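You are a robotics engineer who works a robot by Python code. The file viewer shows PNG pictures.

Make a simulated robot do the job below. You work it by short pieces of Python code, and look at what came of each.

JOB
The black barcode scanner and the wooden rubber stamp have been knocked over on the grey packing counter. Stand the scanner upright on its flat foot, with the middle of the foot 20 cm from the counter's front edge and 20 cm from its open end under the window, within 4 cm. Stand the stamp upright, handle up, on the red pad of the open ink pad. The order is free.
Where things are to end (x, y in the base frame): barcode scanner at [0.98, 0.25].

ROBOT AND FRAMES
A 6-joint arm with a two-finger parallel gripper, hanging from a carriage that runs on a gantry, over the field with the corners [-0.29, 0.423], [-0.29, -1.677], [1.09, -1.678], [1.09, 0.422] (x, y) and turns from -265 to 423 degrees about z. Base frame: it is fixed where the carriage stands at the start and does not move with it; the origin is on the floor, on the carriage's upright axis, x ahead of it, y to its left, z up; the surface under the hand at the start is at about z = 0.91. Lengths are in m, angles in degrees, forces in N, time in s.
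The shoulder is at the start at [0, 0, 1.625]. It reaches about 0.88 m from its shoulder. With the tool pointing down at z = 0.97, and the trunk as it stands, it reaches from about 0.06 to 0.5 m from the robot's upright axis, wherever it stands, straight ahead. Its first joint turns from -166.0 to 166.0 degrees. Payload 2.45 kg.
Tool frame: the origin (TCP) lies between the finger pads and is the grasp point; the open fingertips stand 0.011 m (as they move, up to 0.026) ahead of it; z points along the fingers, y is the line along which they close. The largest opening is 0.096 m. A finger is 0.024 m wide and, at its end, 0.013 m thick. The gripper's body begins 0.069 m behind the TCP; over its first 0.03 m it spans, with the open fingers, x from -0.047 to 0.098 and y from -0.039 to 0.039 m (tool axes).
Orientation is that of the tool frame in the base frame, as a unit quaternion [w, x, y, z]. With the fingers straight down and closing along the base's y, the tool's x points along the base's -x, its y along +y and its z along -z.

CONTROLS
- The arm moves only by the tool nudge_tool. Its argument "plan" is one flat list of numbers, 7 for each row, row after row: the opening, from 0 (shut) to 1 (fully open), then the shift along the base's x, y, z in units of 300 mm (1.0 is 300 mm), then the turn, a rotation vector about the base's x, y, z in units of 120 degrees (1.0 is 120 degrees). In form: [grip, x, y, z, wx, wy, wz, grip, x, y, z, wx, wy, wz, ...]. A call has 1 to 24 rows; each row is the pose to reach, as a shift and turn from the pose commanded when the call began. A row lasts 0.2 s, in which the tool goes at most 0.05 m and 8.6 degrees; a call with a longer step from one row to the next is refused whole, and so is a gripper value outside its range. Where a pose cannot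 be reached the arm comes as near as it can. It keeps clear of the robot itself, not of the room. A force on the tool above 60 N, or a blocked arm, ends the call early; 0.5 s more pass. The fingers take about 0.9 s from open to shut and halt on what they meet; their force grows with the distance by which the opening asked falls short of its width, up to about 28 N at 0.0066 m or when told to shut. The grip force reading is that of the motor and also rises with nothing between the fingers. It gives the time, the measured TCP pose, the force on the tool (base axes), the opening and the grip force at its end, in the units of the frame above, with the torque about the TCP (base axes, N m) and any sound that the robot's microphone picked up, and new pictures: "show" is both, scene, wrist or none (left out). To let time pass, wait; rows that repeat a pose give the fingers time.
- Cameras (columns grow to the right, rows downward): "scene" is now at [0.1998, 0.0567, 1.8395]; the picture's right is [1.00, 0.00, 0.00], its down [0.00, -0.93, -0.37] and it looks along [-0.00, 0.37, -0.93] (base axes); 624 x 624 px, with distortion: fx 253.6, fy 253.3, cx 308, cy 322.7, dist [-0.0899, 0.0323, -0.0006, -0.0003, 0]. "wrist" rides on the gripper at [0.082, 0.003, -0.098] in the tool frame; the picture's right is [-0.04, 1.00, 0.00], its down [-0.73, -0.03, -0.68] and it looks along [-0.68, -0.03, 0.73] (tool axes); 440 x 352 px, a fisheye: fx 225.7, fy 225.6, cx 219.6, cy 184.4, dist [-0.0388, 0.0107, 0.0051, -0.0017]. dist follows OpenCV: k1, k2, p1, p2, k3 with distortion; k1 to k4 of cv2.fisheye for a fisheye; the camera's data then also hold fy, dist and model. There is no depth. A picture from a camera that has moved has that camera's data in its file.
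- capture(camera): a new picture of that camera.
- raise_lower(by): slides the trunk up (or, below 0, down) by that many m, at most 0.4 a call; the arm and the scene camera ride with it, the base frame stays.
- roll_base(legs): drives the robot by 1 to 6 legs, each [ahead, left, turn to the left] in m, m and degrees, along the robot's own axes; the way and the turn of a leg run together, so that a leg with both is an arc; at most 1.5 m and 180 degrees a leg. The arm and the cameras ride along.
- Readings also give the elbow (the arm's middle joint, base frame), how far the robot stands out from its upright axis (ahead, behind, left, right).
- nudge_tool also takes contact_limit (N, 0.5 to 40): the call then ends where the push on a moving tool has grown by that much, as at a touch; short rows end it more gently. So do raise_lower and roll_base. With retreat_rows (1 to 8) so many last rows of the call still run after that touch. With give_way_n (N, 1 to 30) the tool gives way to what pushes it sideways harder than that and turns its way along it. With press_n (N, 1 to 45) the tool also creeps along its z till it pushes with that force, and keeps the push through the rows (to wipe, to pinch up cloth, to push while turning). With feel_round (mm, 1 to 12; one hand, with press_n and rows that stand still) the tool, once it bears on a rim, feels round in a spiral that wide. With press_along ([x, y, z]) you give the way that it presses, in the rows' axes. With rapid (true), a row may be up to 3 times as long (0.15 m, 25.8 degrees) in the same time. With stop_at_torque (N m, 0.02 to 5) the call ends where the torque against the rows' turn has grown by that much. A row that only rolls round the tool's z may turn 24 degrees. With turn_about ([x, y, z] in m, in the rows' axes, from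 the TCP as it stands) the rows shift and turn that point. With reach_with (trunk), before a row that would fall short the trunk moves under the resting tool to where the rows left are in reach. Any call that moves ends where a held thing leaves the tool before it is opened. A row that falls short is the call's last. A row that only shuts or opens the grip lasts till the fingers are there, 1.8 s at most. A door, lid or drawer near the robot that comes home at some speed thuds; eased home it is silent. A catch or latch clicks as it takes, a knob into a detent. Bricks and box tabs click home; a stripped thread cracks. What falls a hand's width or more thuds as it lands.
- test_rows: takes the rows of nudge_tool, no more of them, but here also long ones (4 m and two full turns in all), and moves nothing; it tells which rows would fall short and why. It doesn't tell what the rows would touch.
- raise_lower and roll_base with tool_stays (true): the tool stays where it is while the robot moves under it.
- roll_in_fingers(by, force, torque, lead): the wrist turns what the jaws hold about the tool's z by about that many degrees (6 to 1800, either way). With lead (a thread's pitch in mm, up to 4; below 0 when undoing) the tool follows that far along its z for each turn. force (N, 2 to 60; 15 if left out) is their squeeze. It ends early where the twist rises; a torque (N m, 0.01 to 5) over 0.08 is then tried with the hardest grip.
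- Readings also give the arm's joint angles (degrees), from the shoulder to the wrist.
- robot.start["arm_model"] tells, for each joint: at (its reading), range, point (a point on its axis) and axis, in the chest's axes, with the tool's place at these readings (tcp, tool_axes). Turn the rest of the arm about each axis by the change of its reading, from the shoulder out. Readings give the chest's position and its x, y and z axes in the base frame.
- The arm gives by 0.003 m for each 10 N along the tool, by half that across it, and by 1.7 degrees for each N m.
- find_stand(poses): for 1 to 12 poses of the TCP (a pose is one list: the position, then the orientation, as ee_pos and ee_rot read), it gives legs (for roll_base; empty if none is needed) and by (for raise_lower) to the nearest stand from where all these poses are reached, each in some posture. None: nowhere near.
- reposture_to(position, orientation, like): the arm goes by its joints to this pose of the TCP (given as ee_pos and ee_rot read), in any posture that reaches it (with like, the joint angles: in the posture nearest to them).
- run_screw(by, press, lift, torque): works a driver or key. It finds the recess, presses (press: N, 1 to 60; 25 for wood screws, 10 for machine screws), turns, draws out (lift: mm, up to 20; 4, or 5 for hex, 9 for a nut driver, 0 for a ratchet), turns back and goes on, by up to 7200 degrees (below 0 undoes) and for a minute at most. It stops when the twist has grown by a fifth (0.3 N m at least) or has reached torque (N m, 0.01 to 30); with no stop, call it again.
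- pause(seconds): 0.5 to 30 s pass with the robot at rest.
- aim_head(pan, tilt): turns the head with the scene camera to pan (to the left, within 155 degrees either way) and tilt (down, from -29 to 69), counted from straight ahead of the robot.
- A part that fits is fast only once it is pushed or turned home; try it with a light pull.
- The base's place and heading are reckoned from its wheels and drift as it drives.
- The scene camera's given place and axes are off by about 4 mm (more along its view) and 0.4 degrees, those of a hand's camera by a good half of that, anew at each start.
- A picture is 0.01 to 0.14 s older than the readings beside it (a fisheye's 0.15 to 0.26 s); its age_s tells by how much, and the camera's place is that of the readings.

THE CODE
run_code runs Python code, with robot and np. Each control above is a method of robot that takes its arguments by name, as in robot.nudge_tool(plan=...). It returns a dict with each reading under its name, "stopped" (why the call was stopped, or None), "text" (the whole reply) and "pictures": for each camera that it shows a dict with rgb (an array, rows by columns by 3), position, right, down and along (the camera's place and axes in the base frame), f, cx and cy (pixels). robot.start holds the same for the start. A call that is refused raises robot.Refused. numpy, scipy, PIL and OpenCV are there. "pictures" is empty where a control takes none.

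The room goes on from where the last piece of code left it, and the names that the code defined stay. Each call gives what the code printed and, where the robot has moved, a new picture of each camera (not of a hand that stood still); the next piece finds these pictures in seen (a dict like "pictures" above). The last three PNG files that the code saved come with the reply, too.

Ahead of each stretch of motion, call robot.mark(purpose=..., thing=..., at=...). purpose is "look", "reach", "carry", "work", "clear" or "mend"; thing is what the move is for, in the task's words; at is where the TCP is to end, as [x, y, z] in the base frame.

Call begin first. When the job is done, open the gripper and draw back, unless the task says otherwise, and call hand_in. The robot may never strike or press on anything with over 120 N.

Request:
begin()

```text
The code runs in /workdir/runs/start0.
time: 0.0
ee_pos: [0.3259, 0.131, 1.0001]
ee_rot: [-0.001, 0.0, 1.0, 0.001]
contact_force: [-0.2, -0.1, -0.5]
ft_torque: [-0.01, -0.02, -0.01]
finger_gap: 0.0961
grasp_force: 0.1
joint angles: [-22.0, 2.3, 0.0, 84.9, 0.0, -87.2, 22.0]
elbow: [0.0465, 0.0211, 1.2725]
trunk travel left (down, up): [-0.579, 0.023]
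robot x, y, heading: [0.0023, -0.0015, -0.0]
stands out: [0.376, 0.094, 0.202, 0.094]
chest position: [-0.0006, -0.0004, 1.6257]
chest axes: [[1.0, 0.0, 0.0], [0.0, 1.0, 0.0], [0.0, 0.0, 1.0]]
head pan, tilt: [90.1, 68.5]
at 0 s; pictures: scene, wrist
```

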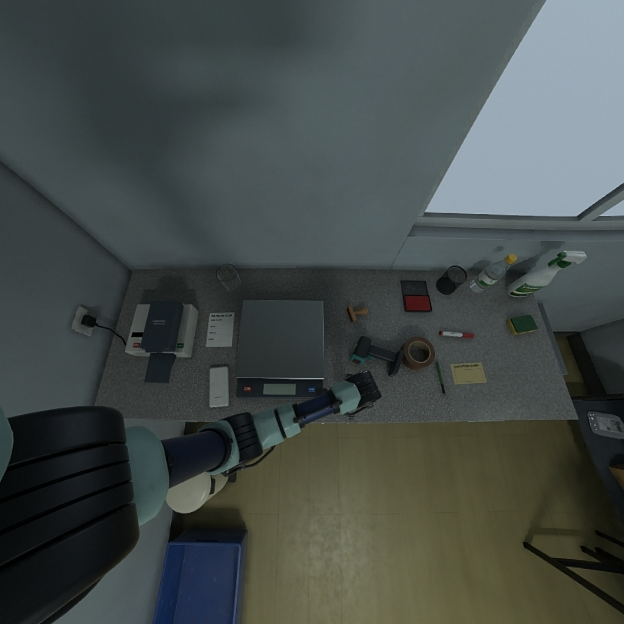

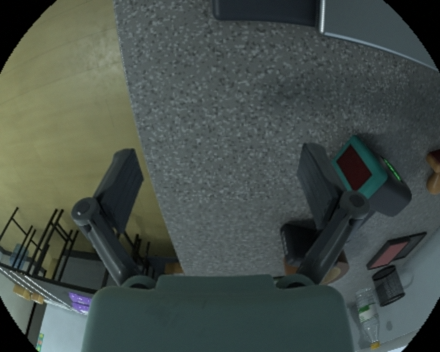

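```python
import cv2, json
from PIL import Image
st=robot.start
print(st.keys())
print(st['arm_model'])
for k,p in st['pictures'].items():
    print(k,{a:b for a,b in p.items() if a!='rgb'})
def crop(p,x0,y0,x1,y1,s,name,gain=1.0,grid=None):
    im=p['rgb'] if isinstance(p,dict) else p
    c=im[y0:y1,x0:x1].astype(np.float32)
    c=cv2.resize(c,None,fx=s,fy=s,interpolation=cv2.INTER_CUBIC)
    c=np.clip(c*gain,0,255).astype(np.uint8).copy()
    if grid:
        for x in range((x0//grid+1)*grid,x1,grid):
            X=int((x-x0+.5)*s); cv2.line(c,(X,0),(X,8),(255,255,0),1); cv2.putText(c,str(x),(X-12,20),0,0.4,(255,255,0),1)
        for y in range((y0//grid+1)*grid,y1,grid):
            Y=int((y-y0+.5)*s); cv2.line(c,(0,Y),(8,Y),(255,255,0),1); cv2.putText(c,str(y),(10,Y+4),0,0.4,(255,255,0),1)
    if name: Image.fromarray(c).save(name)
    return c
S0=st['pictures']['scene'];W0=st['pictures']['wrist']
crop(S0,330,270,460,400,8,'a.png',1.8,10)
crop(S0,420,230,624,440,5,'b.png',1.6,20)
crop(W0,260,110,440,310,5,'c.png',1.8,20)
```

```text
dict_keys(['stopped', 'text', 'time', 'ee_pos', 'ee_rot', 'contact_force', 'ft_torque', 'finger_gap', 'grasp_force', 'joint angles', 'elbow', 'trunk travel left (down, up)', 'robot x, y, heading', 'stands out', 'chest position', 'chest axes', 'head pan, tilt', 'pictures', 'arm_model'])
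{'at': [-22.01, 2.29, 0.0, 84.89, 0.0, -87.19, 22.01], 'range': [[-164.0, 164.0], [-66.0, 124.0], [0.0, 0.0], [2.0, 147.0], [-164.0, 164.0], [-115.0, 55.0], [-172.0, 172.0]], 'point': [[0.0, 0.0, 0.1009], [0.0, 0.0, 0.0], [0.0039, 0.0016, -0.1061], [0.0469, 0.019, -0.3522], [0.1353, 0.0547, -0.3934], [0.3268, 0.1321, -0.4036], [0.3268, 0.1321, -0.4736]], 'axis': [[0.0, 0.0, -1.0], [0.3747, -0.9271, 0.0], [0.0, 0.0, 0.0], [0.3747, -0.9271, 0.0], [0.926, 0.3743, -0.0491], [0.3747, -0.9271, 0.0001], [0.0, -0.0001, -1.0]], 'slides': [False, False, False, False, False, False, False], 'tcp': [0.3267, 0.132, -0.6252], 'tool_axes': [[-1.0, 0.0, 0.0], [0.0, 1.0, -0.0001], [0.0, -0.0001, -1.0]]}
scene {'position': array([0.1998, 0.0567, 1.8395]), 'right': array([1.    , 0.0023, 0.    ]), 'down': array([ 0.0021, -0.9303, -0.3668]), 'along': array([-8.000e-04,  3.668e-01, -9.303e-01]), 'f': 253.6, 'cx': 308.0, 'cy': 322.7, 'fy': 253.3, 'dist': array([-0.0899,  0.0323, -0.0006, -0.0003,  0.    ]), 'model': 'radial', 'age_s': 0.02}
wrist {'position': array([0.2448, 0.1342, 1.0977]), 'right': array([ 4.020e-02,  9.992e-01, -7.000e-04]), 'down': array([ 0.7329, -0.029 ,  0.6797]), 'along': array([ 0.6791, -0.0278, -0.7335]), 'f': 225.7, 'cx': 219.6, 'cy': 184.4, 'fy': 225.6, 'dist': array([-0.0388,  0.0107,  0.0051, -0.0017]), 'model': 'fisheye', 'age_s': 0.153}
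at 0 s; pictures: a.png, b.png, c.png
```

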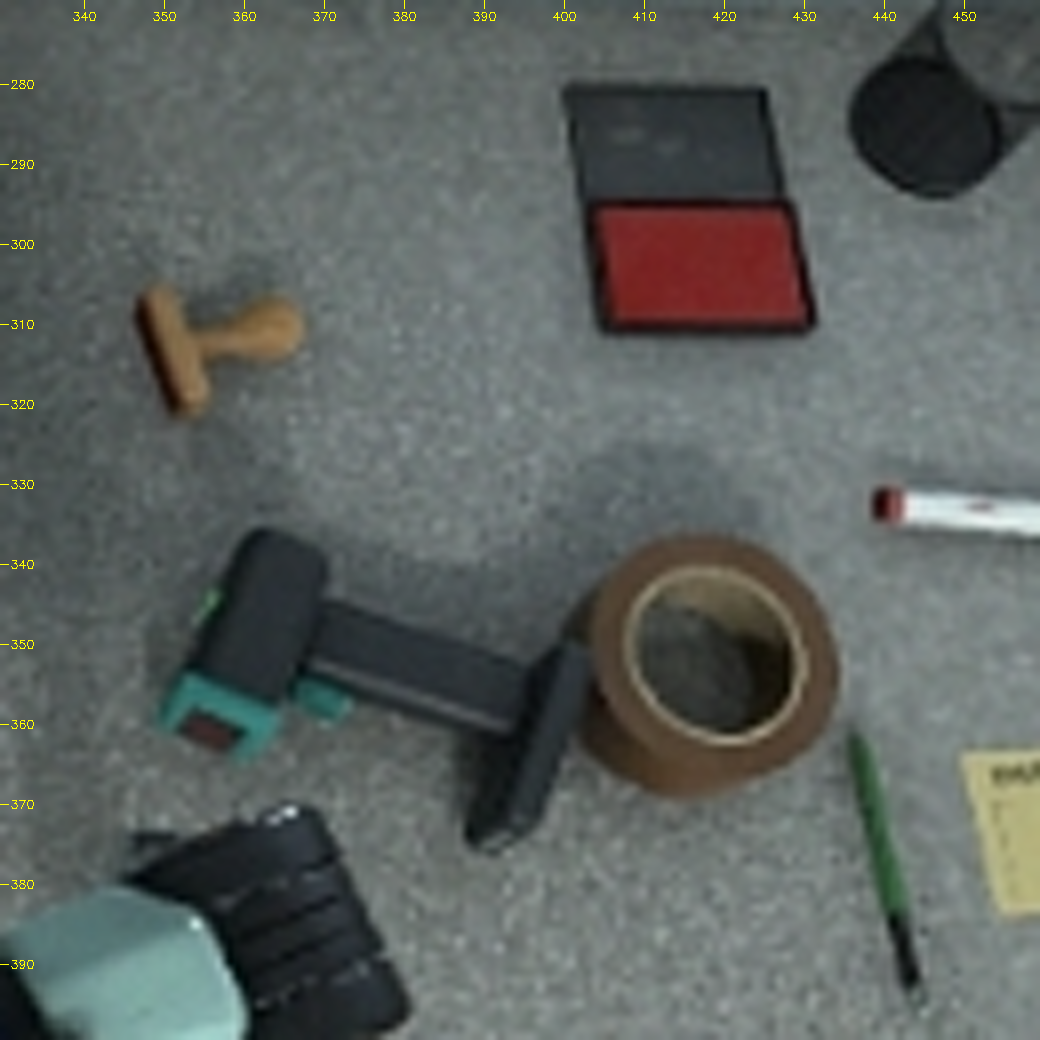

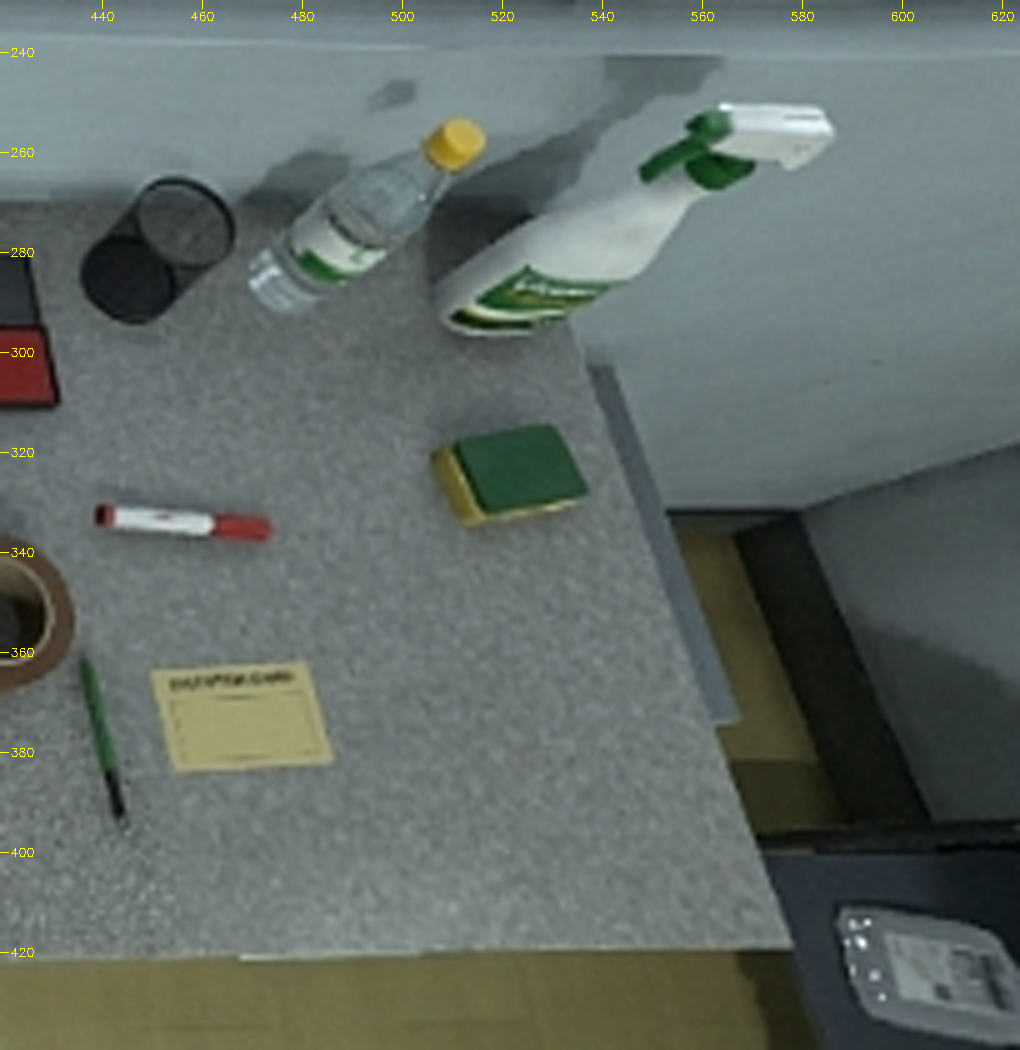

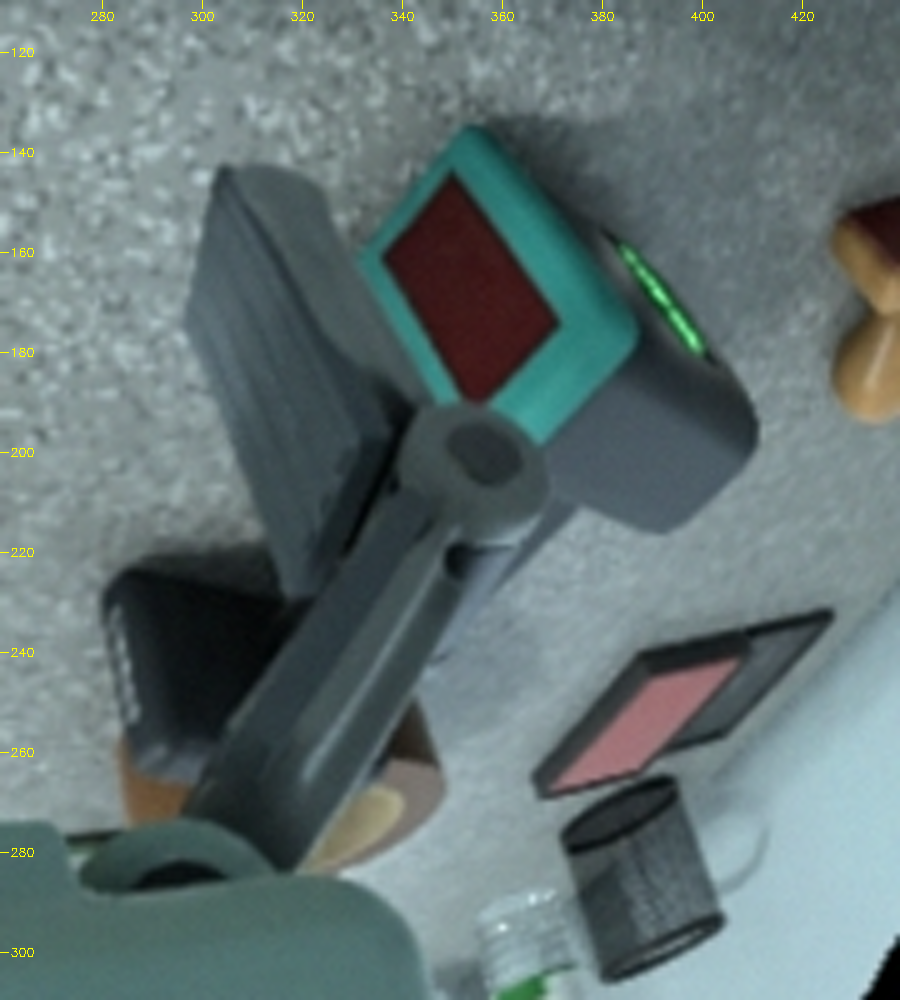

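```python
from scipy.spatial.transform import Rotation as R, Slerp
from scipy.optimize import least_squares
np.set_printoptions(precision=4,suppress=True,linewidth=160)
def Kmat(p): return np.array([[p['f'],0,p['cx']],[0,p['fy'],p['cy']],[0,0,1.]])
def Rc(p): return np.array([p['right'],p['down'],p['along']]).T
def ray(p,u,v):
    pt=np.array([[[u,v]]],float)
    if p['model']=='fisheye': n=cv2.fisheye.undistortPoints(pt,Kmat(p),np.array(p['dist'],float))[0,0]
    else: n=cv2.undistortPointsIter(pt,Kmat(p),np.array(p['dist'],float),None,None,(3,100,1e-9))[0,0]
    d=Rc(p)@np.array([n[0],n[1],1.]); return d/np.linalg.norm(d)
def onz(p,u,v,z):
    d=ray(p,u,v); o=np.array(p['position']); return o+d*(z-o[2])/d[2]
def proj(p,P):
    P=np.atleast_2d(P).astype(float); q=(P-np.array(p['position']))@Rc(p)
    if p['model']=='fisheye':
        r=np.hypot(q[:,0],q[:,1]); th=np.arctan2(r,q[:,2]); k=p['dist']
        td=th*(1+k[0]*th**2+k[1]*th**4+k[2]*th**6+k[3]*th**8)
        return np.c_[p['f']*td*q[:,0]/np.maximum(r,1e-9)+p['cx'],p['fy']*td*q[:,1]/np.maximum(r,1e-9)+p['cy']]
    return cv2.projectPoints(q,np.zeros(3),np.zeros(3),Kmat(p),np.array(p['dist'],float))[0][:,0]
def tri(obs):
    A=np.zeros((3,3));b=np.zeros(3)
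    for p,u,v in obs:
        d=ray(p,u,v);M=np.eye(3)-np.outer(d,d);A+=M;b+=M@np.array(p['position'])
    X=np.linalg.solve(A,b)
    return X,[np.round(proj(p,X)[0]-[u,v],1) for p,u,v in obs]
def avg(cam,n=6):
    ps=[robot.capture(camera=cam)['pictures'][cam] for i in range(n)]
    p=dict(ps[-1]); p['rgb']=np.mean([q['rgb'].astype(float) for q in ps],0); return p
try:
    print(ray(S0,300,300))
except Exception as e:
    print(e)
    def ray(p,u,v):
        pt=np.array([[[u,v]]],float)
        if p['model']=='fisheye': n=cv2.fisheye.undistortPoints(pt,Kmat(p),np.array(p['dist'],float))[0,0]
        else: n=cv2.undistortPoints(pt,Kmat(p),np.array(p['dist'],float))[0,0]
        d=Rc(p)@np.array([n[0],n[1],1.]); return d/np.linalg.norm(d)
print('corner',onz(S0,578,418.5,.91),'front',onz(S0,420,421,.91),'end',onz(S0,537,300,.91),'back',onz(S0,420,269.5,.91))
def A(x,y): return (330+x/8-.5,270+y/8-.5)
def C(x,y): return (260+x/5-.5,110+y/5-.5)
print('pad corners')
print(tri([(S0,*A(593,208)),(W0,*C(740,657))]))
print(tri([(S0,*A(612,320)),(W0,*C(655,677))]))
print(tri([(S0,*A(808,320)),(W0,*C(550,788))]))
print('lid',tri([(S0,*A(562,88)),(W0,*C(833,612))]))
print('scanner window')
print(tri([(S0,*A(195,706)),(W0,*C(560,323))]))
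print(tri([(S0,*A(178,728)),(W0,*C(452,174))]))
print(tri([(S0,*A(228,752)),(W0,*C(382,258))]))
print('knob',tri([(S0,*A(272,328)),(W0,*C(878,375))]))
for n,(x,y,z) in dict(h1=(320,635,.945),h2=(520,700,.945),foot=(540,740,.97),tape=(715,655,.96),tapeb=(680,700,.91),stb=(170,350,.925),knob=(272,328,.925),pad=(700,264,.922)).items():
    print(n,onz(S0,*A(x,y),z))
def ortho(p,x0,x1,y0,y1,z,res,name,gain=1.6,step=0.05):
    xs=np.arange(x0,x1,res);ys=np.arange(y1,y0,-res)
    X,Y=np.meshgrid(xs,ys);uv=proj(p,np.c_[X.ravel(),Y.ravel(),np.full(X.size,z)]).astype(np.float32)
    im=cv2.remap(p['rgb'].astype(np.float32),uv[:,0].reshape(X.shape),uv[:,1].reshape(X.shape),cv2.INTER_CUBIC)
    im=np.clip(im*gain,0,255).astype(np.uint8).copy()
    for x in np.arange(np.ceil(x0/step)*step,x1,step):
        c=int(round((x-x0)/res)); cv2.putText(im,'%.2f'%x,(c-15,12),0,0.4,(255,255,0),1)
        for y in np.arange(np.ceil(y0/step)*step,y1,step):
            r=int(round((y1-y)/res)); cv2.drawMarker(im,(c,r),(255,255,0),0,5,1)
    for y in np.arange(np.ceil(y0/step)*step,y1,step):
        r=int(round((y1-y)/res)); cv2.putText(im,'%.2f'%y,(0,r+4),0,0.4,(255,255,0),1)
    Image.fromarray(im).save(name)
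S1=avg('scene');W1=avg('wrist')
ortho(S1,0.1,1.3,0.0,0.7,0.91,0.001,'a.png')
ortho(S1,0.3,0.7,0.15,0.55,0.945,0.0004,'b.png',step=0.02)
```

```text
[-0.0324  0.4481 -0.8934]
corner [1.1799 0.0505 0.91  ] front [0.5926 0.053  0.91  ] end [1.1917 0.5307 0.91  ] back [0.6905 0.6757 0.91  ]
pad corners
(array([0.5929, 0.5383, 0.9234]), [array([0.2, 0.2]), array([ 0.4, -0.3])])
(array([0.5918, 0.476 , 0.9244]), [array([-0.2, -0.2]), array([-0.3,  0.2])])
(array([0.695, 0.478, 0.922]), [array([-0.2, -0.2]), array([-0.4,  0.2])])
lid (array([0.589 , 0.6155, 0.915 ]), [array([-0., -0.]), array([-0.1,  0.1])])
scanner window
(array([0.3607, 0.2691, 0.9651]), [array([-0.2, -0.1]), array([-0.6,  0.5])])
(array([0.3622, 0.2709, 0.913 ]), [array([-0. , -0.1]), array([-0.2,  0.1])])
(array([0.385 , 0.2592, 0.9133]), [array([0., 0.]), array([ 0., -0.])])
knob (array([0.4167, 0.469 , 0.9287]), [array([-0.4, -0.2]), array([-0.7,  0.8])])
h1 [0.4247 0.3066 0.945 ]
h2 [0.5143 0.2756 0.945 ]
foot [0.5124 0.2514 0.97  ]
tape [0.6019 0.2922 0.96  ]
tapeb [0.6043 0.2836 0.91  ]
stb [0.3676 0.4578 0.925 ]
knob [0.4192 0.4699 0.925 ]
pad [0.6442 0.5082 0.922 ]
at 0 s; pictures: a.png, b.png
```

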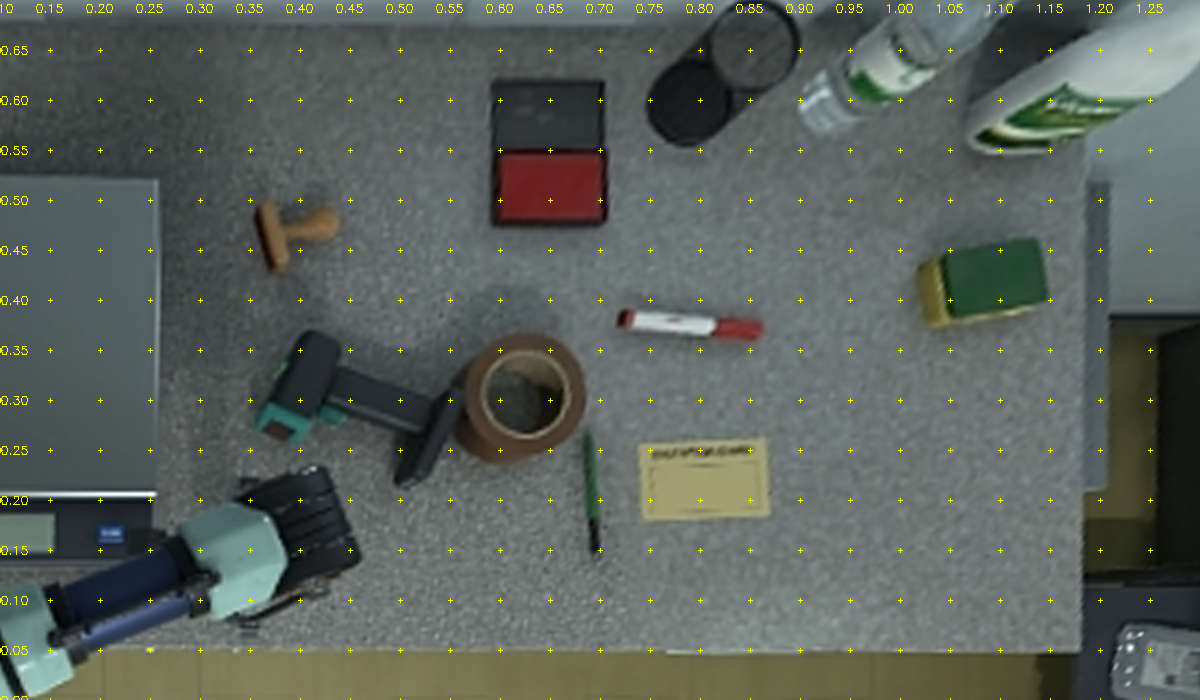

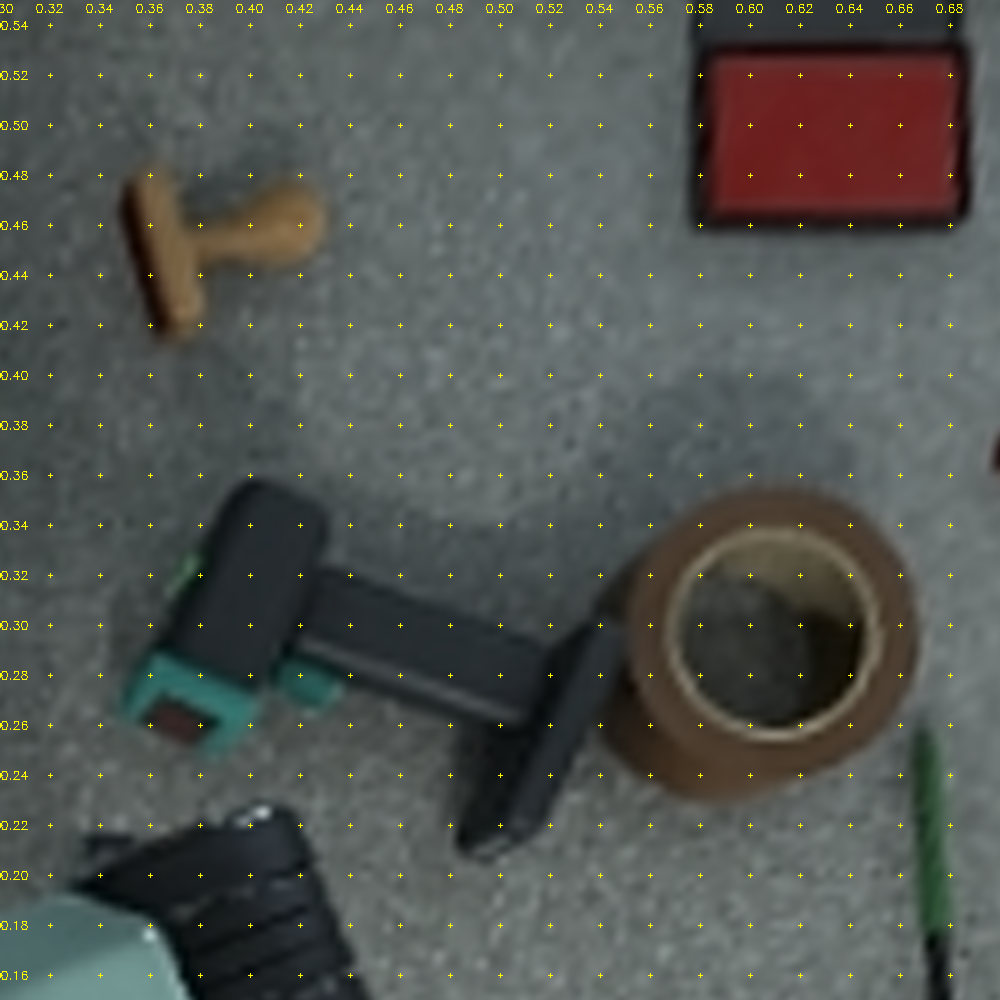

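```python
AM=st['arm_model'];JI=[0,1,3,4,5,6]
q0=np.array(AM['at']);PT=np.array(AM['point']);AX=np.array(AM['axis']);RG=np.array(AM['range'])
T0=np.array(AM['tcp']);R0=np.array(AM['tool_axes']).T
def rod(a,t):
    a=a/np.linalg.norm(a);K=np.array([[0,-a[2],a[1]],[a[2],0,-a[0]],[-a[1],a[0],0]]);return np.eye(3)+np.sin(t)*K+(1-np.cos(t))*K@K
def fk(q):
    Rm=np.eye(3);t=np.zeros(3);pts=[];axs=[]
    for i in JI:
        pts.append(Rm@PT[i]+t);axs.append(Rm@AX[i])
        Ri=rod(AX[i],np.radians(q[i]-q0[i]));t=t+Rm@(PT[i]-Ri@PT[i]);Rm=Rm@Ri
    return Rm@T0+t,Rm@R0,np.array(pts),np.array(axs)
def ik(p,Rt,q,chest,hd=0):
    H=rod(np.array([0,0,1.]),np.radians(hd));p=H.T@(p-chest);Rt=H.T@Rt;q=q.copy()
    for it in range(30):
        t,Rm,pts,axs=fk(q);e=np.r_[p-t,0.3*R.from_matrix(Rt@Rm.T).as_rotvec()]
        if np.linalg.norm(e)<2e-4:break
        J=np.r_[np.cross(axs,t-pts).T,0.3*axs.T]
        dq=J.T@np.linalg.solve(J@J.T+1e-5*np.eye(6),e);dq*=min(1,0.3/np.abs(dq).max())
        q[JI]+=np.degrees(dq)
    return q,np.linalg.norm(e)
def marg(q): return np.minimum(q-RG[:,0],RG[:,1]-q)[JI].min()
Z=np.array([0,0,1.])
def dirv(a): return np.array([np.cos(np.radians(a)),np.sin(np.radians(a)),0])
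def frame(x,z): return np.array([x,np.cross(z,x),z]).T
def sc(t): return np.sin(np.radians(t)),np.cos(np.radians(t))
def seg(a,b,n):
    sl=Slerp([0,1],R.from_matrix([a[1],b[1]]));return [(a[0]+(b[0]-a[0])*t,sl(t).as_matrix()) for t in np.linspace(0,1,n+1)[1:]]
def follow(keys,q,chest,hd=0,n=6):
    qs=[q];err=0
    for a,b in zip(keys[:-1],keys[1:]):
        for p,Rm in seg(a,b,n):
            q,e=ik(p,Rm,q,chest,hd);qs.append(q);err=max(err,e)
            if e>2e-3: return np.array(qs),err
    return np.array(qs),err
s,c=sc(48);us=dirv(14)
Rsp=frame(-us*c+Z*s,-us*s-Z*c);Psp=np.array([0.428,0.472,0.936])
Rsl=frame(-Z*c-dirv(90)*s,-Z*s+dirv(90)*c);Psl=np.array([0.644,0.497,0.992])
s,c=sc(15);h=dirv(161)
Rcp=frame(h*c-Z*s,-h*s-Z*c);Pcp=np.array([0.468,0.29,0.95])
res=[]
for dz in [0,-0.08]:
  for bx in np.arange(0.1,0.75,0.05):
    for by in np.arange(0.0,0.42,0.05):
        ch=np.array([bx,by,1.6257+dz]);p0=ch+T0+[0,0,0.08-dz]
        keys=[(p0,R0),(Psp-0.08*Rsp[:,2],Rsp),(Psp,Rsp),(Psp+[0,0,.08],Rsp),(Psl+[0,0,.04],Rsl),(Psl,Rsl),(Psl-0.08*Rsl[:,2],Rsl),(Pcp-0.1*Rcp[:,2],Rcp),(Pcp,Rcp),(Pcp+[0,0,.12],Rcp)]
        qs,err=follow(keys,q0,ch,n=4)
        if err<2e-3: res.append((min(marg(q) for q in qs),np.abs(np.diff(qs,axis=0)).sum(),np.abs(qs[:,5]).min(),bx,by,dz))
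res.sort(reverse=True)
for r in res[:40]:print(np.round(r,2))
```

```text
[   5.4  1296.52   44.08    0.5     0.15    0.  ]
[   5.19 1286.84   38.2     0.55    0.15    0.  ]
[   4.89 1337.45   39.95    0.55    0.2     0.  ]
[   4.33 1315.94   42.5     0.5     0.2     0.  ]
[   4.16 1228.18   53.07    0.4     0.2     0.  ]
[   4.09 1262.65   50.85    0.45    0.2     0.  ]
[   3.41 1383.06   46.51    0.5     0.25    0.  ]
[   3.09 1320.71   46.06    0.45    0.25    0.  ]
[   2.64 1311.77   31.83    0.6     0.2     0.  ]
[   2.6  1269.7    33.06    0.6     0.15    0.  ]
[   1.93 1241.32   51.32    0.4     0.25    0.  ]
[   1.15 1240.42   31.28    0.65    0.15    0.  ]
[   0.86 1283.75   34.11    0.7     0.15    0.  ]
[   0.6  1110.6    78.88    0.55    0.4     0.  ]
[   0.53 1091.93   75.31    0.5     0.35    0.  ]
[   0.5  1014.01   37.51    0.45    0.3     0.  ]
[  0.21 973.52  76.76   0.5    0.4    0.  ]
[  -0.19 1013.38   69.97    0.45    0.35    0.  ]
[  -0.34 1133.84   58.62    0.35    0.25    0.  ]
[  -1.23 1442.21   50.67    0.4     0.3     0.  ]
[ -2.14 897.84  69.25   0.45   0.4    0.  ]
[  -2.48 1219.6    28.56    0.65    0.2     0.  ]
[  -3.53 1289.61   65.62    0.6     0.4     0.  ]
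[  -3.81 1032.19   51.42    0.35    0.3     0.  ]
[ -4.04 967.78  53.97   0.4    0.35   0.  ]
[  -4.16 1444.89   38.15    0.55    0.25    0.  ]
[ -4.53 993.99  55.55   0.3    0.3    0.  ]
[  -5.05 1223.12   64.88    0.55    0.35    0.  ]
[  -6.24 1200.09   33.61    0.7     0.2     0.  ]
[ -6.25 963.76  58.1    0.25   0.35   0.  ]
[ -6.33 868.12  61.04   0.4    0.4    0.  ]
[ -6.61 887.85  51.23   0.35   0.35   0.  ]
[ -7.36 894.17  54.73   0.3    0.35   0.  ]
[  -7.75 1152.31   61.56    0.4     0.1    -0.08]
[  -7.83 1174.57   55.12    0.5     0.1    -0.08]
[  -7.91 1164.24   58.68    0.45    0.1    -0.08]
[  -8.08 1108.67   69.05    0.3     0.15   -0.08]
[ -8.08 914.72  59.31   0.25   0.4    0.  ]
[  -8.09 1216.5    53.34    0.5     0.05   -0.08]
[ -8.55 856.46  57.14   0.35   0.4    0.  ]
at 0 s; pictures: none, as the robot has not moved
```

```python
uc=dirv(153)
def upright(u,az):
    # rotation taking u->Z and Z->-dirv(az)
    a=np.array([u,Z,np.cross(u,Z)]).T;d=-dirv(az);b=np.array([Z,d,np.cross(Z,d)]).T;return b@a.T
s,c=sc(28);RspA=frame(us*c-Z*s,-us*s-Z*c);RslA=upright(us,90)@RspA
res=[]
for opt,(Ra,Rb) in dict(A=(RspA,RslA),B=(Rsp,Rsl)).items():
 for az in [30,60,90,120]:
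  Rcl=upright(uc,az)@Rcp;Pcl=np.array([0.98,0.25,0.985])
  for dz in [0,-0.06]:
   for bx in [0.5,0.58,0.66,0.74]:
    for by in [0.08,0.15,0.22]:
        ch=np.array([bx,by,1.6257+dz]);p0=np.array([bx+0.33,0.29,1.07])
        qq,e=ik(p0,Rcp,q0,ch)
        keys=[(p0,Rcp),(Pcl+[0,0,.04],Rcl),(Pcl,Rcl),(Pcl-0.08*Rcl[:,2],Rcl),(Psp-0.1*Ra[:,2],Ra),(Psp,Ra),(Psp+[0,0,.08],Ra),(Psl+[0,0,.04],Rb),(Psl,Rb),(Psl-0.08*Rb[:,2],Rb)]
        qs,err=follow(keys,qq,ch,n=4)
        if err<2e-3: res.append((opt,round(min(marg(q) for q in qs),1),round(np.abs(np.diff(qs,axis=0)).sum()),round(np.abs(qs[:,5]).min()),az,bx,by,dz))
for o in 'AB':
    for r in sorted([r for r in res if r[0]==o],key=lambda r:-r[1])[:16]:print(*r)
```

```text
A -14.6 1507 30 60 0.66 0.22 0
A -24.0 1452 32 60 0.66 0.22 -0.06
A -25.9 1513 18 90 0.74 0.15 -0.06
A -43.6 1641 16 90 0.74 0.15 0
A -45.8 1399 25 30 0.74 0.08 -0.06
A -46.5 1549 10 30 0.66 0.15 -0.06
A -46.6 1711 5 30 0.66 0.15 0
A -55.8 1747 9 60 0.74 0.08 -0.06
A -66.1 1485 10 30 0.58 0.08 -0.06
A -76.1 1417 43 30 0.74 0.22 0
A -76.1 1399 45 30 0.74 0.22 -0.06
A -76.1 1397 43 60 0.74 0.22 0
A -76.1 1383 45 60 0.74 0.22 -0.06
A -76.1 1631 43 90 0.74 0.22 0
A -76.1 1518 45 90 0.74 0.22 -0.06
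A -78.3 1761 32 30 0.5 0.22 0
B 25.5 1372 32 30 0.66 0.15 0
B 20.6 1268 30 30 0.58 0.15 0
B 17.5 1150 35 60 0.58 0.15 0
B 16.0 1318 31 30 0.5 0.15 0
B 14.5 1226 35 30 0.58 0.22 0
B 14.4 1275 28 30 0.66 0.15 -0.06
B 14.0 1137 32 60 0.66 0.15 0
B 13.3 1348 10 30 0.58 0.08 -0.06
B 13.3 1052 46 60 0.58 0.08 -0.06
B 13.3 1111 45 60 0.66 0.08 -0.06
B 11.5 1294 14 30 0.5 0.08 -0.06
B 11.5 1084 51 60 0.5 0.08 -0.06
B 10.7 1166 27 30 0.58 0.15 -0.06
B 10.4 1022 45 60 0.58 0.15 -0.06
B 10.2 1034 46 90 0.58 0.08 -0.06
B 9.4 1252 41 30 0.5 0.22 0
at 0 s; pictures: none, as the robot has not moved
```

```python
from scipy.interpolate import CubicSpline, PchipInterpolator
last=dict(st)
def q2R(q): return R.from_quat([q[1],q[2],q[3],q[0]]).as_matrix()
def cur(): return np.array(last['ee_pos'],float),q2R(last['ee_rot'])
def show(r):
    print({k:r[k] for k in ['stopped','time','ee_pos','ee_rot','contact_force','ft_torque','finger_gap','grasp_force','joint angles','robot x, y, heading','chest position'] if k in r})
    for l in r['text'].split('\n'):
        if l.split(':')[0] not in r: print('  >',l)
def path(keys,g0,v=0.035,w=7.0,start=None):
    """smooth rows through keys [(p,R,grip)] from the present pose"""
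    p0,Rr=start if start is not None else cur()
    P=[np.r_[0,0,0,0,0,0,g0]]+[np.r_[np.array(p)-p0,R.from_matrix(Rm@Rr.T).as_rotvec(degrees=True),g] for p,Rm,g in keys]
    P=np.array(P,float)
    cost=lambda D:np.maximum(np.linalg.norm(D[:,:3],axis=1)/v,np.linalg.norm(D[:,3:6],axis=1)/w)
    t=np.r_[0,np.cumsum(np.maximum(cost(np.diff(P,axis=0)),1e-3))]
    f=PchipInterpolator(t,P);tt=np.linspace(0,t[-1],600);D=f(tt)
    sN=np.r_[0,np.cumsum(cost(np.diff(D,axis=0))+1e-9)];L=sN[-1]
    n=max(2,int(np.ceil(L+1)));wt=np.ones(n);wt[0]=wt[-1]=0.5
    return f(np.interp(np.cumsum(wt)/wt.sum()*L,sN,tt))
def toplan(rows): return [float(x) for r in rows for x in np.r_[np.clip(r[6],0,1),r[:3]/0.3,r[3:6]/120]]
def poses(rows,start=None):
    p0,Rr=start if start is not None else cur()
    return [(p0+r[:3],R.from_rotvec(r[3:6],degrees=True).as_matrix()@Rr) for r in rows]
def run(rows,**kw):
    global last
    r=robot.nudge_tool(plan=toplan(rows),**kw);last=r;show(r);return r
pre=Pcp-0.105*Rcp[:,2]
bm=np.array([0.09,0.115,0])
robot.mark(purpose='reach',thing='barcode scanner',at=[float(x) for x in Pcp])
rows=path([(pre-bm,Rcp,1.0)],1.0);print(rows)
r=run(rows)
W2=avg('wrist');S2=avg('scene');pose2=cur()
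last=robot.roll_base(legs=[[0.09,0.115,0]]);show(last)
W3=avg('wrist');S3=avg('scene');pose3=cur()
crop(W2,0,0,440,352,2.5,'a.png',1.8,20);crop(W3,0,0,440,352,2.5,'b.png',1.8,20)
```

```text
[[  0.0033   0.0066   0.0064  -0.3274  -1.8696  -2.363    1.    ]
 [  0.0099   0.0198   0.0192  -0.9821  -5.6088  -7.0891   1.    ]
 [  0.0165   0.033    0.0321  -1.6368  -9.3479 -11.8152   1.    ]
 [  0.0231   0.0462   0.0449  -2.2916 -13.0871 -16.5412   1.    ]
 [  0.0264   0.0528   0.0513  -2.619  -14.9567 -18.9043   1.    ]]
{'stopped': None, 'time': 1.5, 'ee_pos': [0.3524, 0.1852, 1.0519], 'ee_rot': [0.129, 0.165, 0.978, -0.022], 'contact_force': [0.3, -0.1, 0.0], 'ft_torque': [0.02, -0.01, 0.0], 'finger_gap': 0.0961, 'grasp_force': 0.1, 'joint angles': [-34.3, 3.0, 0.0, 92.3, -12.1, -86.2, 53.2], 'robot x, y, heading': [0.0023, -0.0015, -0.0], 'chest position': [-0.0006, -0.0004, 1.6257]}
{'stopped': None, 'time': 3.0, 'ee_pos': [0.4418, 0.2984, 1.0521], 'ee_rot': [0.129, 0.165, 0.978, -0.022], 'contact_force': [0.2, -0.2, 0.1], 'ft_torque': [-0.04, -0.01, 0.0], 'finger_gap': 0.0961, 'grasp_force': 0.1, 'joint angles': [-34.3, 3.0, 0.0, 92.4, -12.0, -86.2, 53.1], 'robot x, y, heading': [0.0905, 0.1172, -0.3], 'chest position': [0.0905, 0.1153, 1.6251]}
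at 3 s; pictures: scene, wrist, a.png, b.png
```

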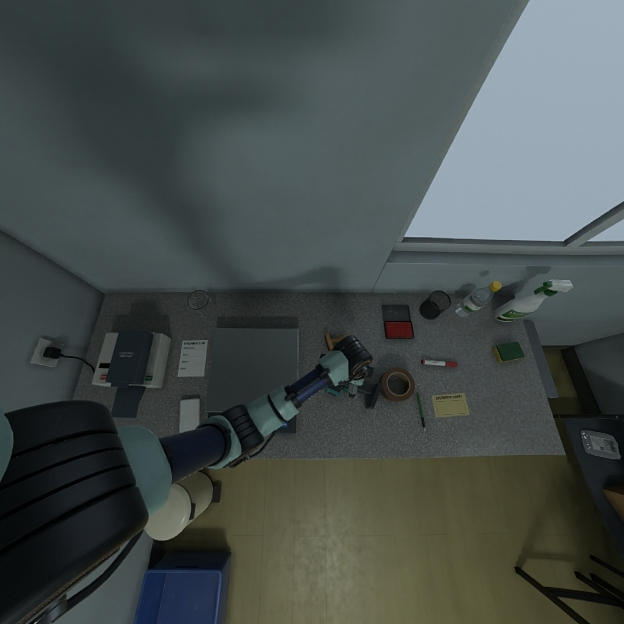

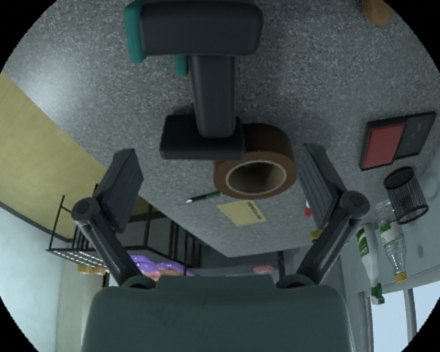

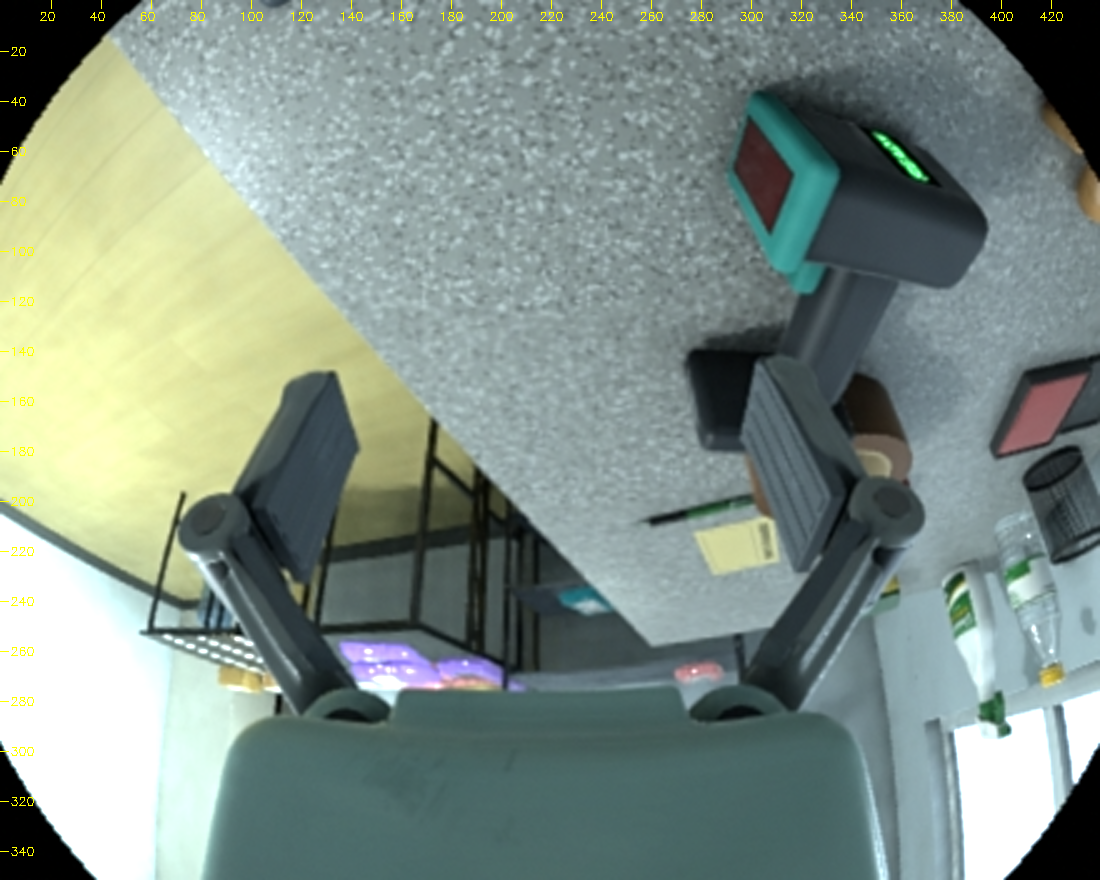

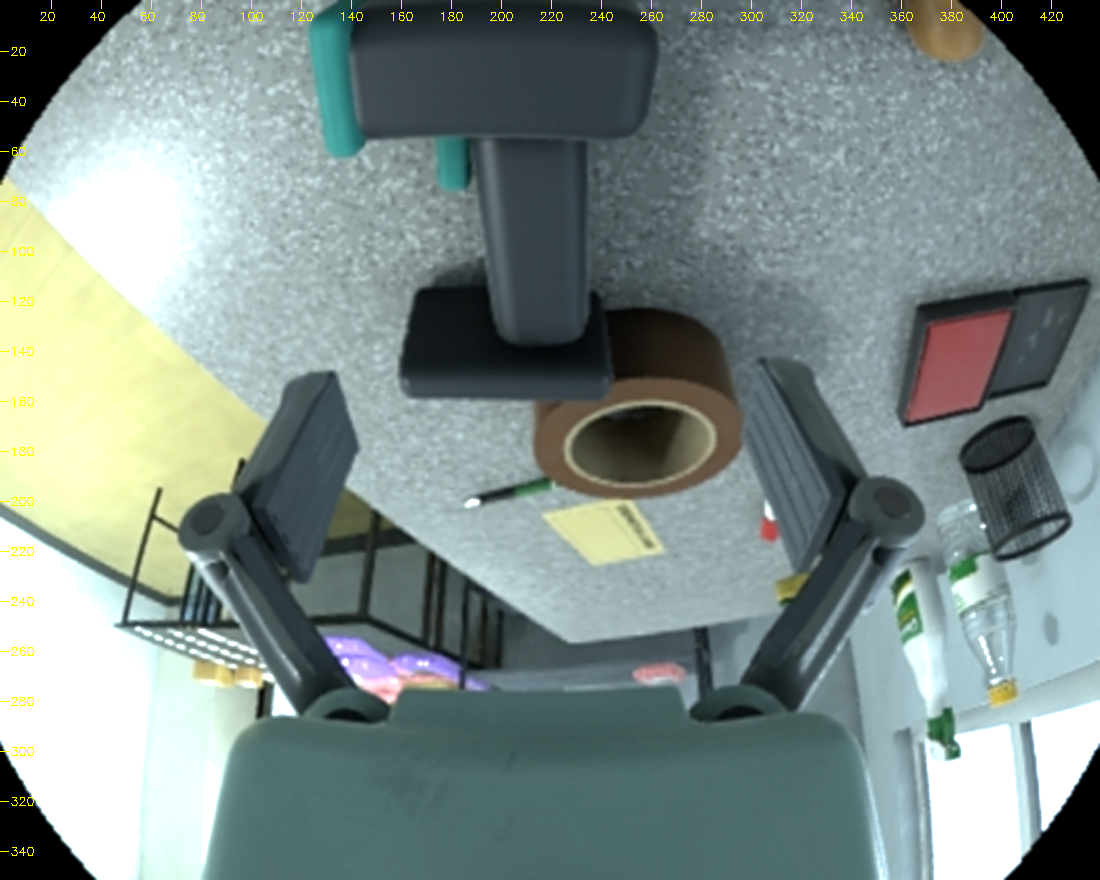

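```python
def samp(p,P,shape):
    uv=proj(p,P).astype(np.float32);g=p['rgb'].astype(np.float32).mean(2)
    return cv2.remap(g,uv[:,0].reshape(shape),uv[:,1].reshape(shape),cv2.INTER_CUBIC)
def patch(p,cx,cy,z,hw,res=0.0005):
    xs=np.arange(-hw,hw+1e-9,res);X,Y=np.meshgrid(cx+xs,cy+xs)
    a=samp(p,np.c_[X.ravel(),Y.ravel(),np.full(X.size,z)],X.shape)
    return cv2.GaussianBlur(a,(0,0),1.0)-cv2.GaussianBlur(a,(0,0),8)
def plane_pt(pa,pb,cx,cy,z=0.908,hw=0.015,sr=0.015):
    a=patch(pa,cx,cy,z,hw);b=patch(pb,cx,cy,z,hw+sr)
    m=cv2.matchTemplate(b,a,cv2.TM_CCOEFF_NORMED);_,mx,_,l=cv2.minMaxLoc(m)
    d=np.array(l,float)
    if 0<l[0]<m.shape[1]-1 and 0<l[1]<m.shape[0]-1:
        x,y=l;d[0]+=0.5*(m[y,x-1]-m[y,x+1])/(m[y,x-1]-2*m[y,x]+m[y,x+1]);d[1]+=0.5*(m[y-1,x]-m[y+1,x])/(m[y-1,x]-2*m[y,x]+m[y+1,x])
    d=d*0.0005-sr
    ua=proj(pa,[cx,cy,z])[0];ub=proj(pb,[cx+d[0],cy+d[1],z])[0]
    return round(mx,2),d,tri([(pa,*ua),(pb,*ub)])
for c_ in [(0.33,0.1),(0.33,0.17),(0.33,0.22),(0.4,0.1),(0.4,0.17),(0.45,0.13),(0.45,0.2)]:
    print(c_,plane_pt(W1,W2,*c_))
for c_ in [(0.4,0.2),(0.44,0.22),(0.45,0.15),(0.5,0.15)]:
    print('23',c_,plane_pt(W2,W3,*c_))
ortho(W3,0.33,0.6,0.17,0.4,0.968,0.0003,'a.png',gain=2.2,step=0.02)
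crop(W3,115,0,275,170,6,'b.png',2.6,10)
crop(W2,265,25,405,190,6,'c.png',2.6,10)
```

```text
(0.33, 0.1) (0.96, array([-0.0022, -0.0001]), (array([0.328 , 0.1007, 0.9102]), [array([ 0.2, -1. ]), array([0.1, 0.8])]))
(0.33, 0.17) (0.97, array([-0.002 , -0.0002]), (array([0.3284, 0.1699, 0.9094]), [array([ 0.2, -0.9]), array([0.1, 0.8])]))
(0.33, 0.22) (0.96, array([-0.0019, -0.0002]), (array([0.3286, 0.2196, 0.909 ]), [array([ 0.2, -0.8]), array([0.1, 0.8])]))
(0.4, 0.1) (0.89, array([-0.0023, -0.0001]), (array([0.3969, 0.1008, 0.9106]), [array([ 0.2, -0.7]), array([0. , 0.6])]))
(0.4, 0.17) (0.88, array([-0.0021, -0.0003]), (array([0.3975, 0.1698, 0.9098]), [array([ 0.2, -0.7]), array([0. , 0.6])]))
(0.45, 0.13) (0.83, array([-0.0022, -0.0002]), (array([0.4467, 0.1303, 0.9101]), [array([ 0.2, -0.5]), array([-0. ,  0.5])]))
(0.45, 0.2) (0.87, array([-0.002 , -0.0003]), (array([0.4475, 0.1996, 0.9094]), [array([ 0.1, -0.5]), array([-0. ,  0.5])]))
23 (0.4, 0.2) (0.94, array([-0.0031, -0.0019]), (array([0.3962, 0.2008, 0.9129]), [array([ 0.1, -0.4]), array([-0.1,  0.4])]))
23 (0.44, 0.22) (0.91, array([-0.0032, -0.002 ]), (array([0.4351, 0.2203, 0.913 ]), [array([ 0.1, -0.4]), array([-0.1,  0.4])]))
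23 (0.45, 0.15) (0.95, array([-0.0031, -0.0016]), (array([0.4452, 0.1519, 0.9126]), [array([ 0.1, -0.4]), array([-0.1,  0.4])]))
23 (0.5, 0.15) (0.92, array([-0.0034, -0.0013]), (array([0.4941, 0.1519, 0.9124]), [array([ 0.1, -0.4]), array([-0.1,  0.4])]))
at 3 s; pictures: a.png, b.png, c.png
```

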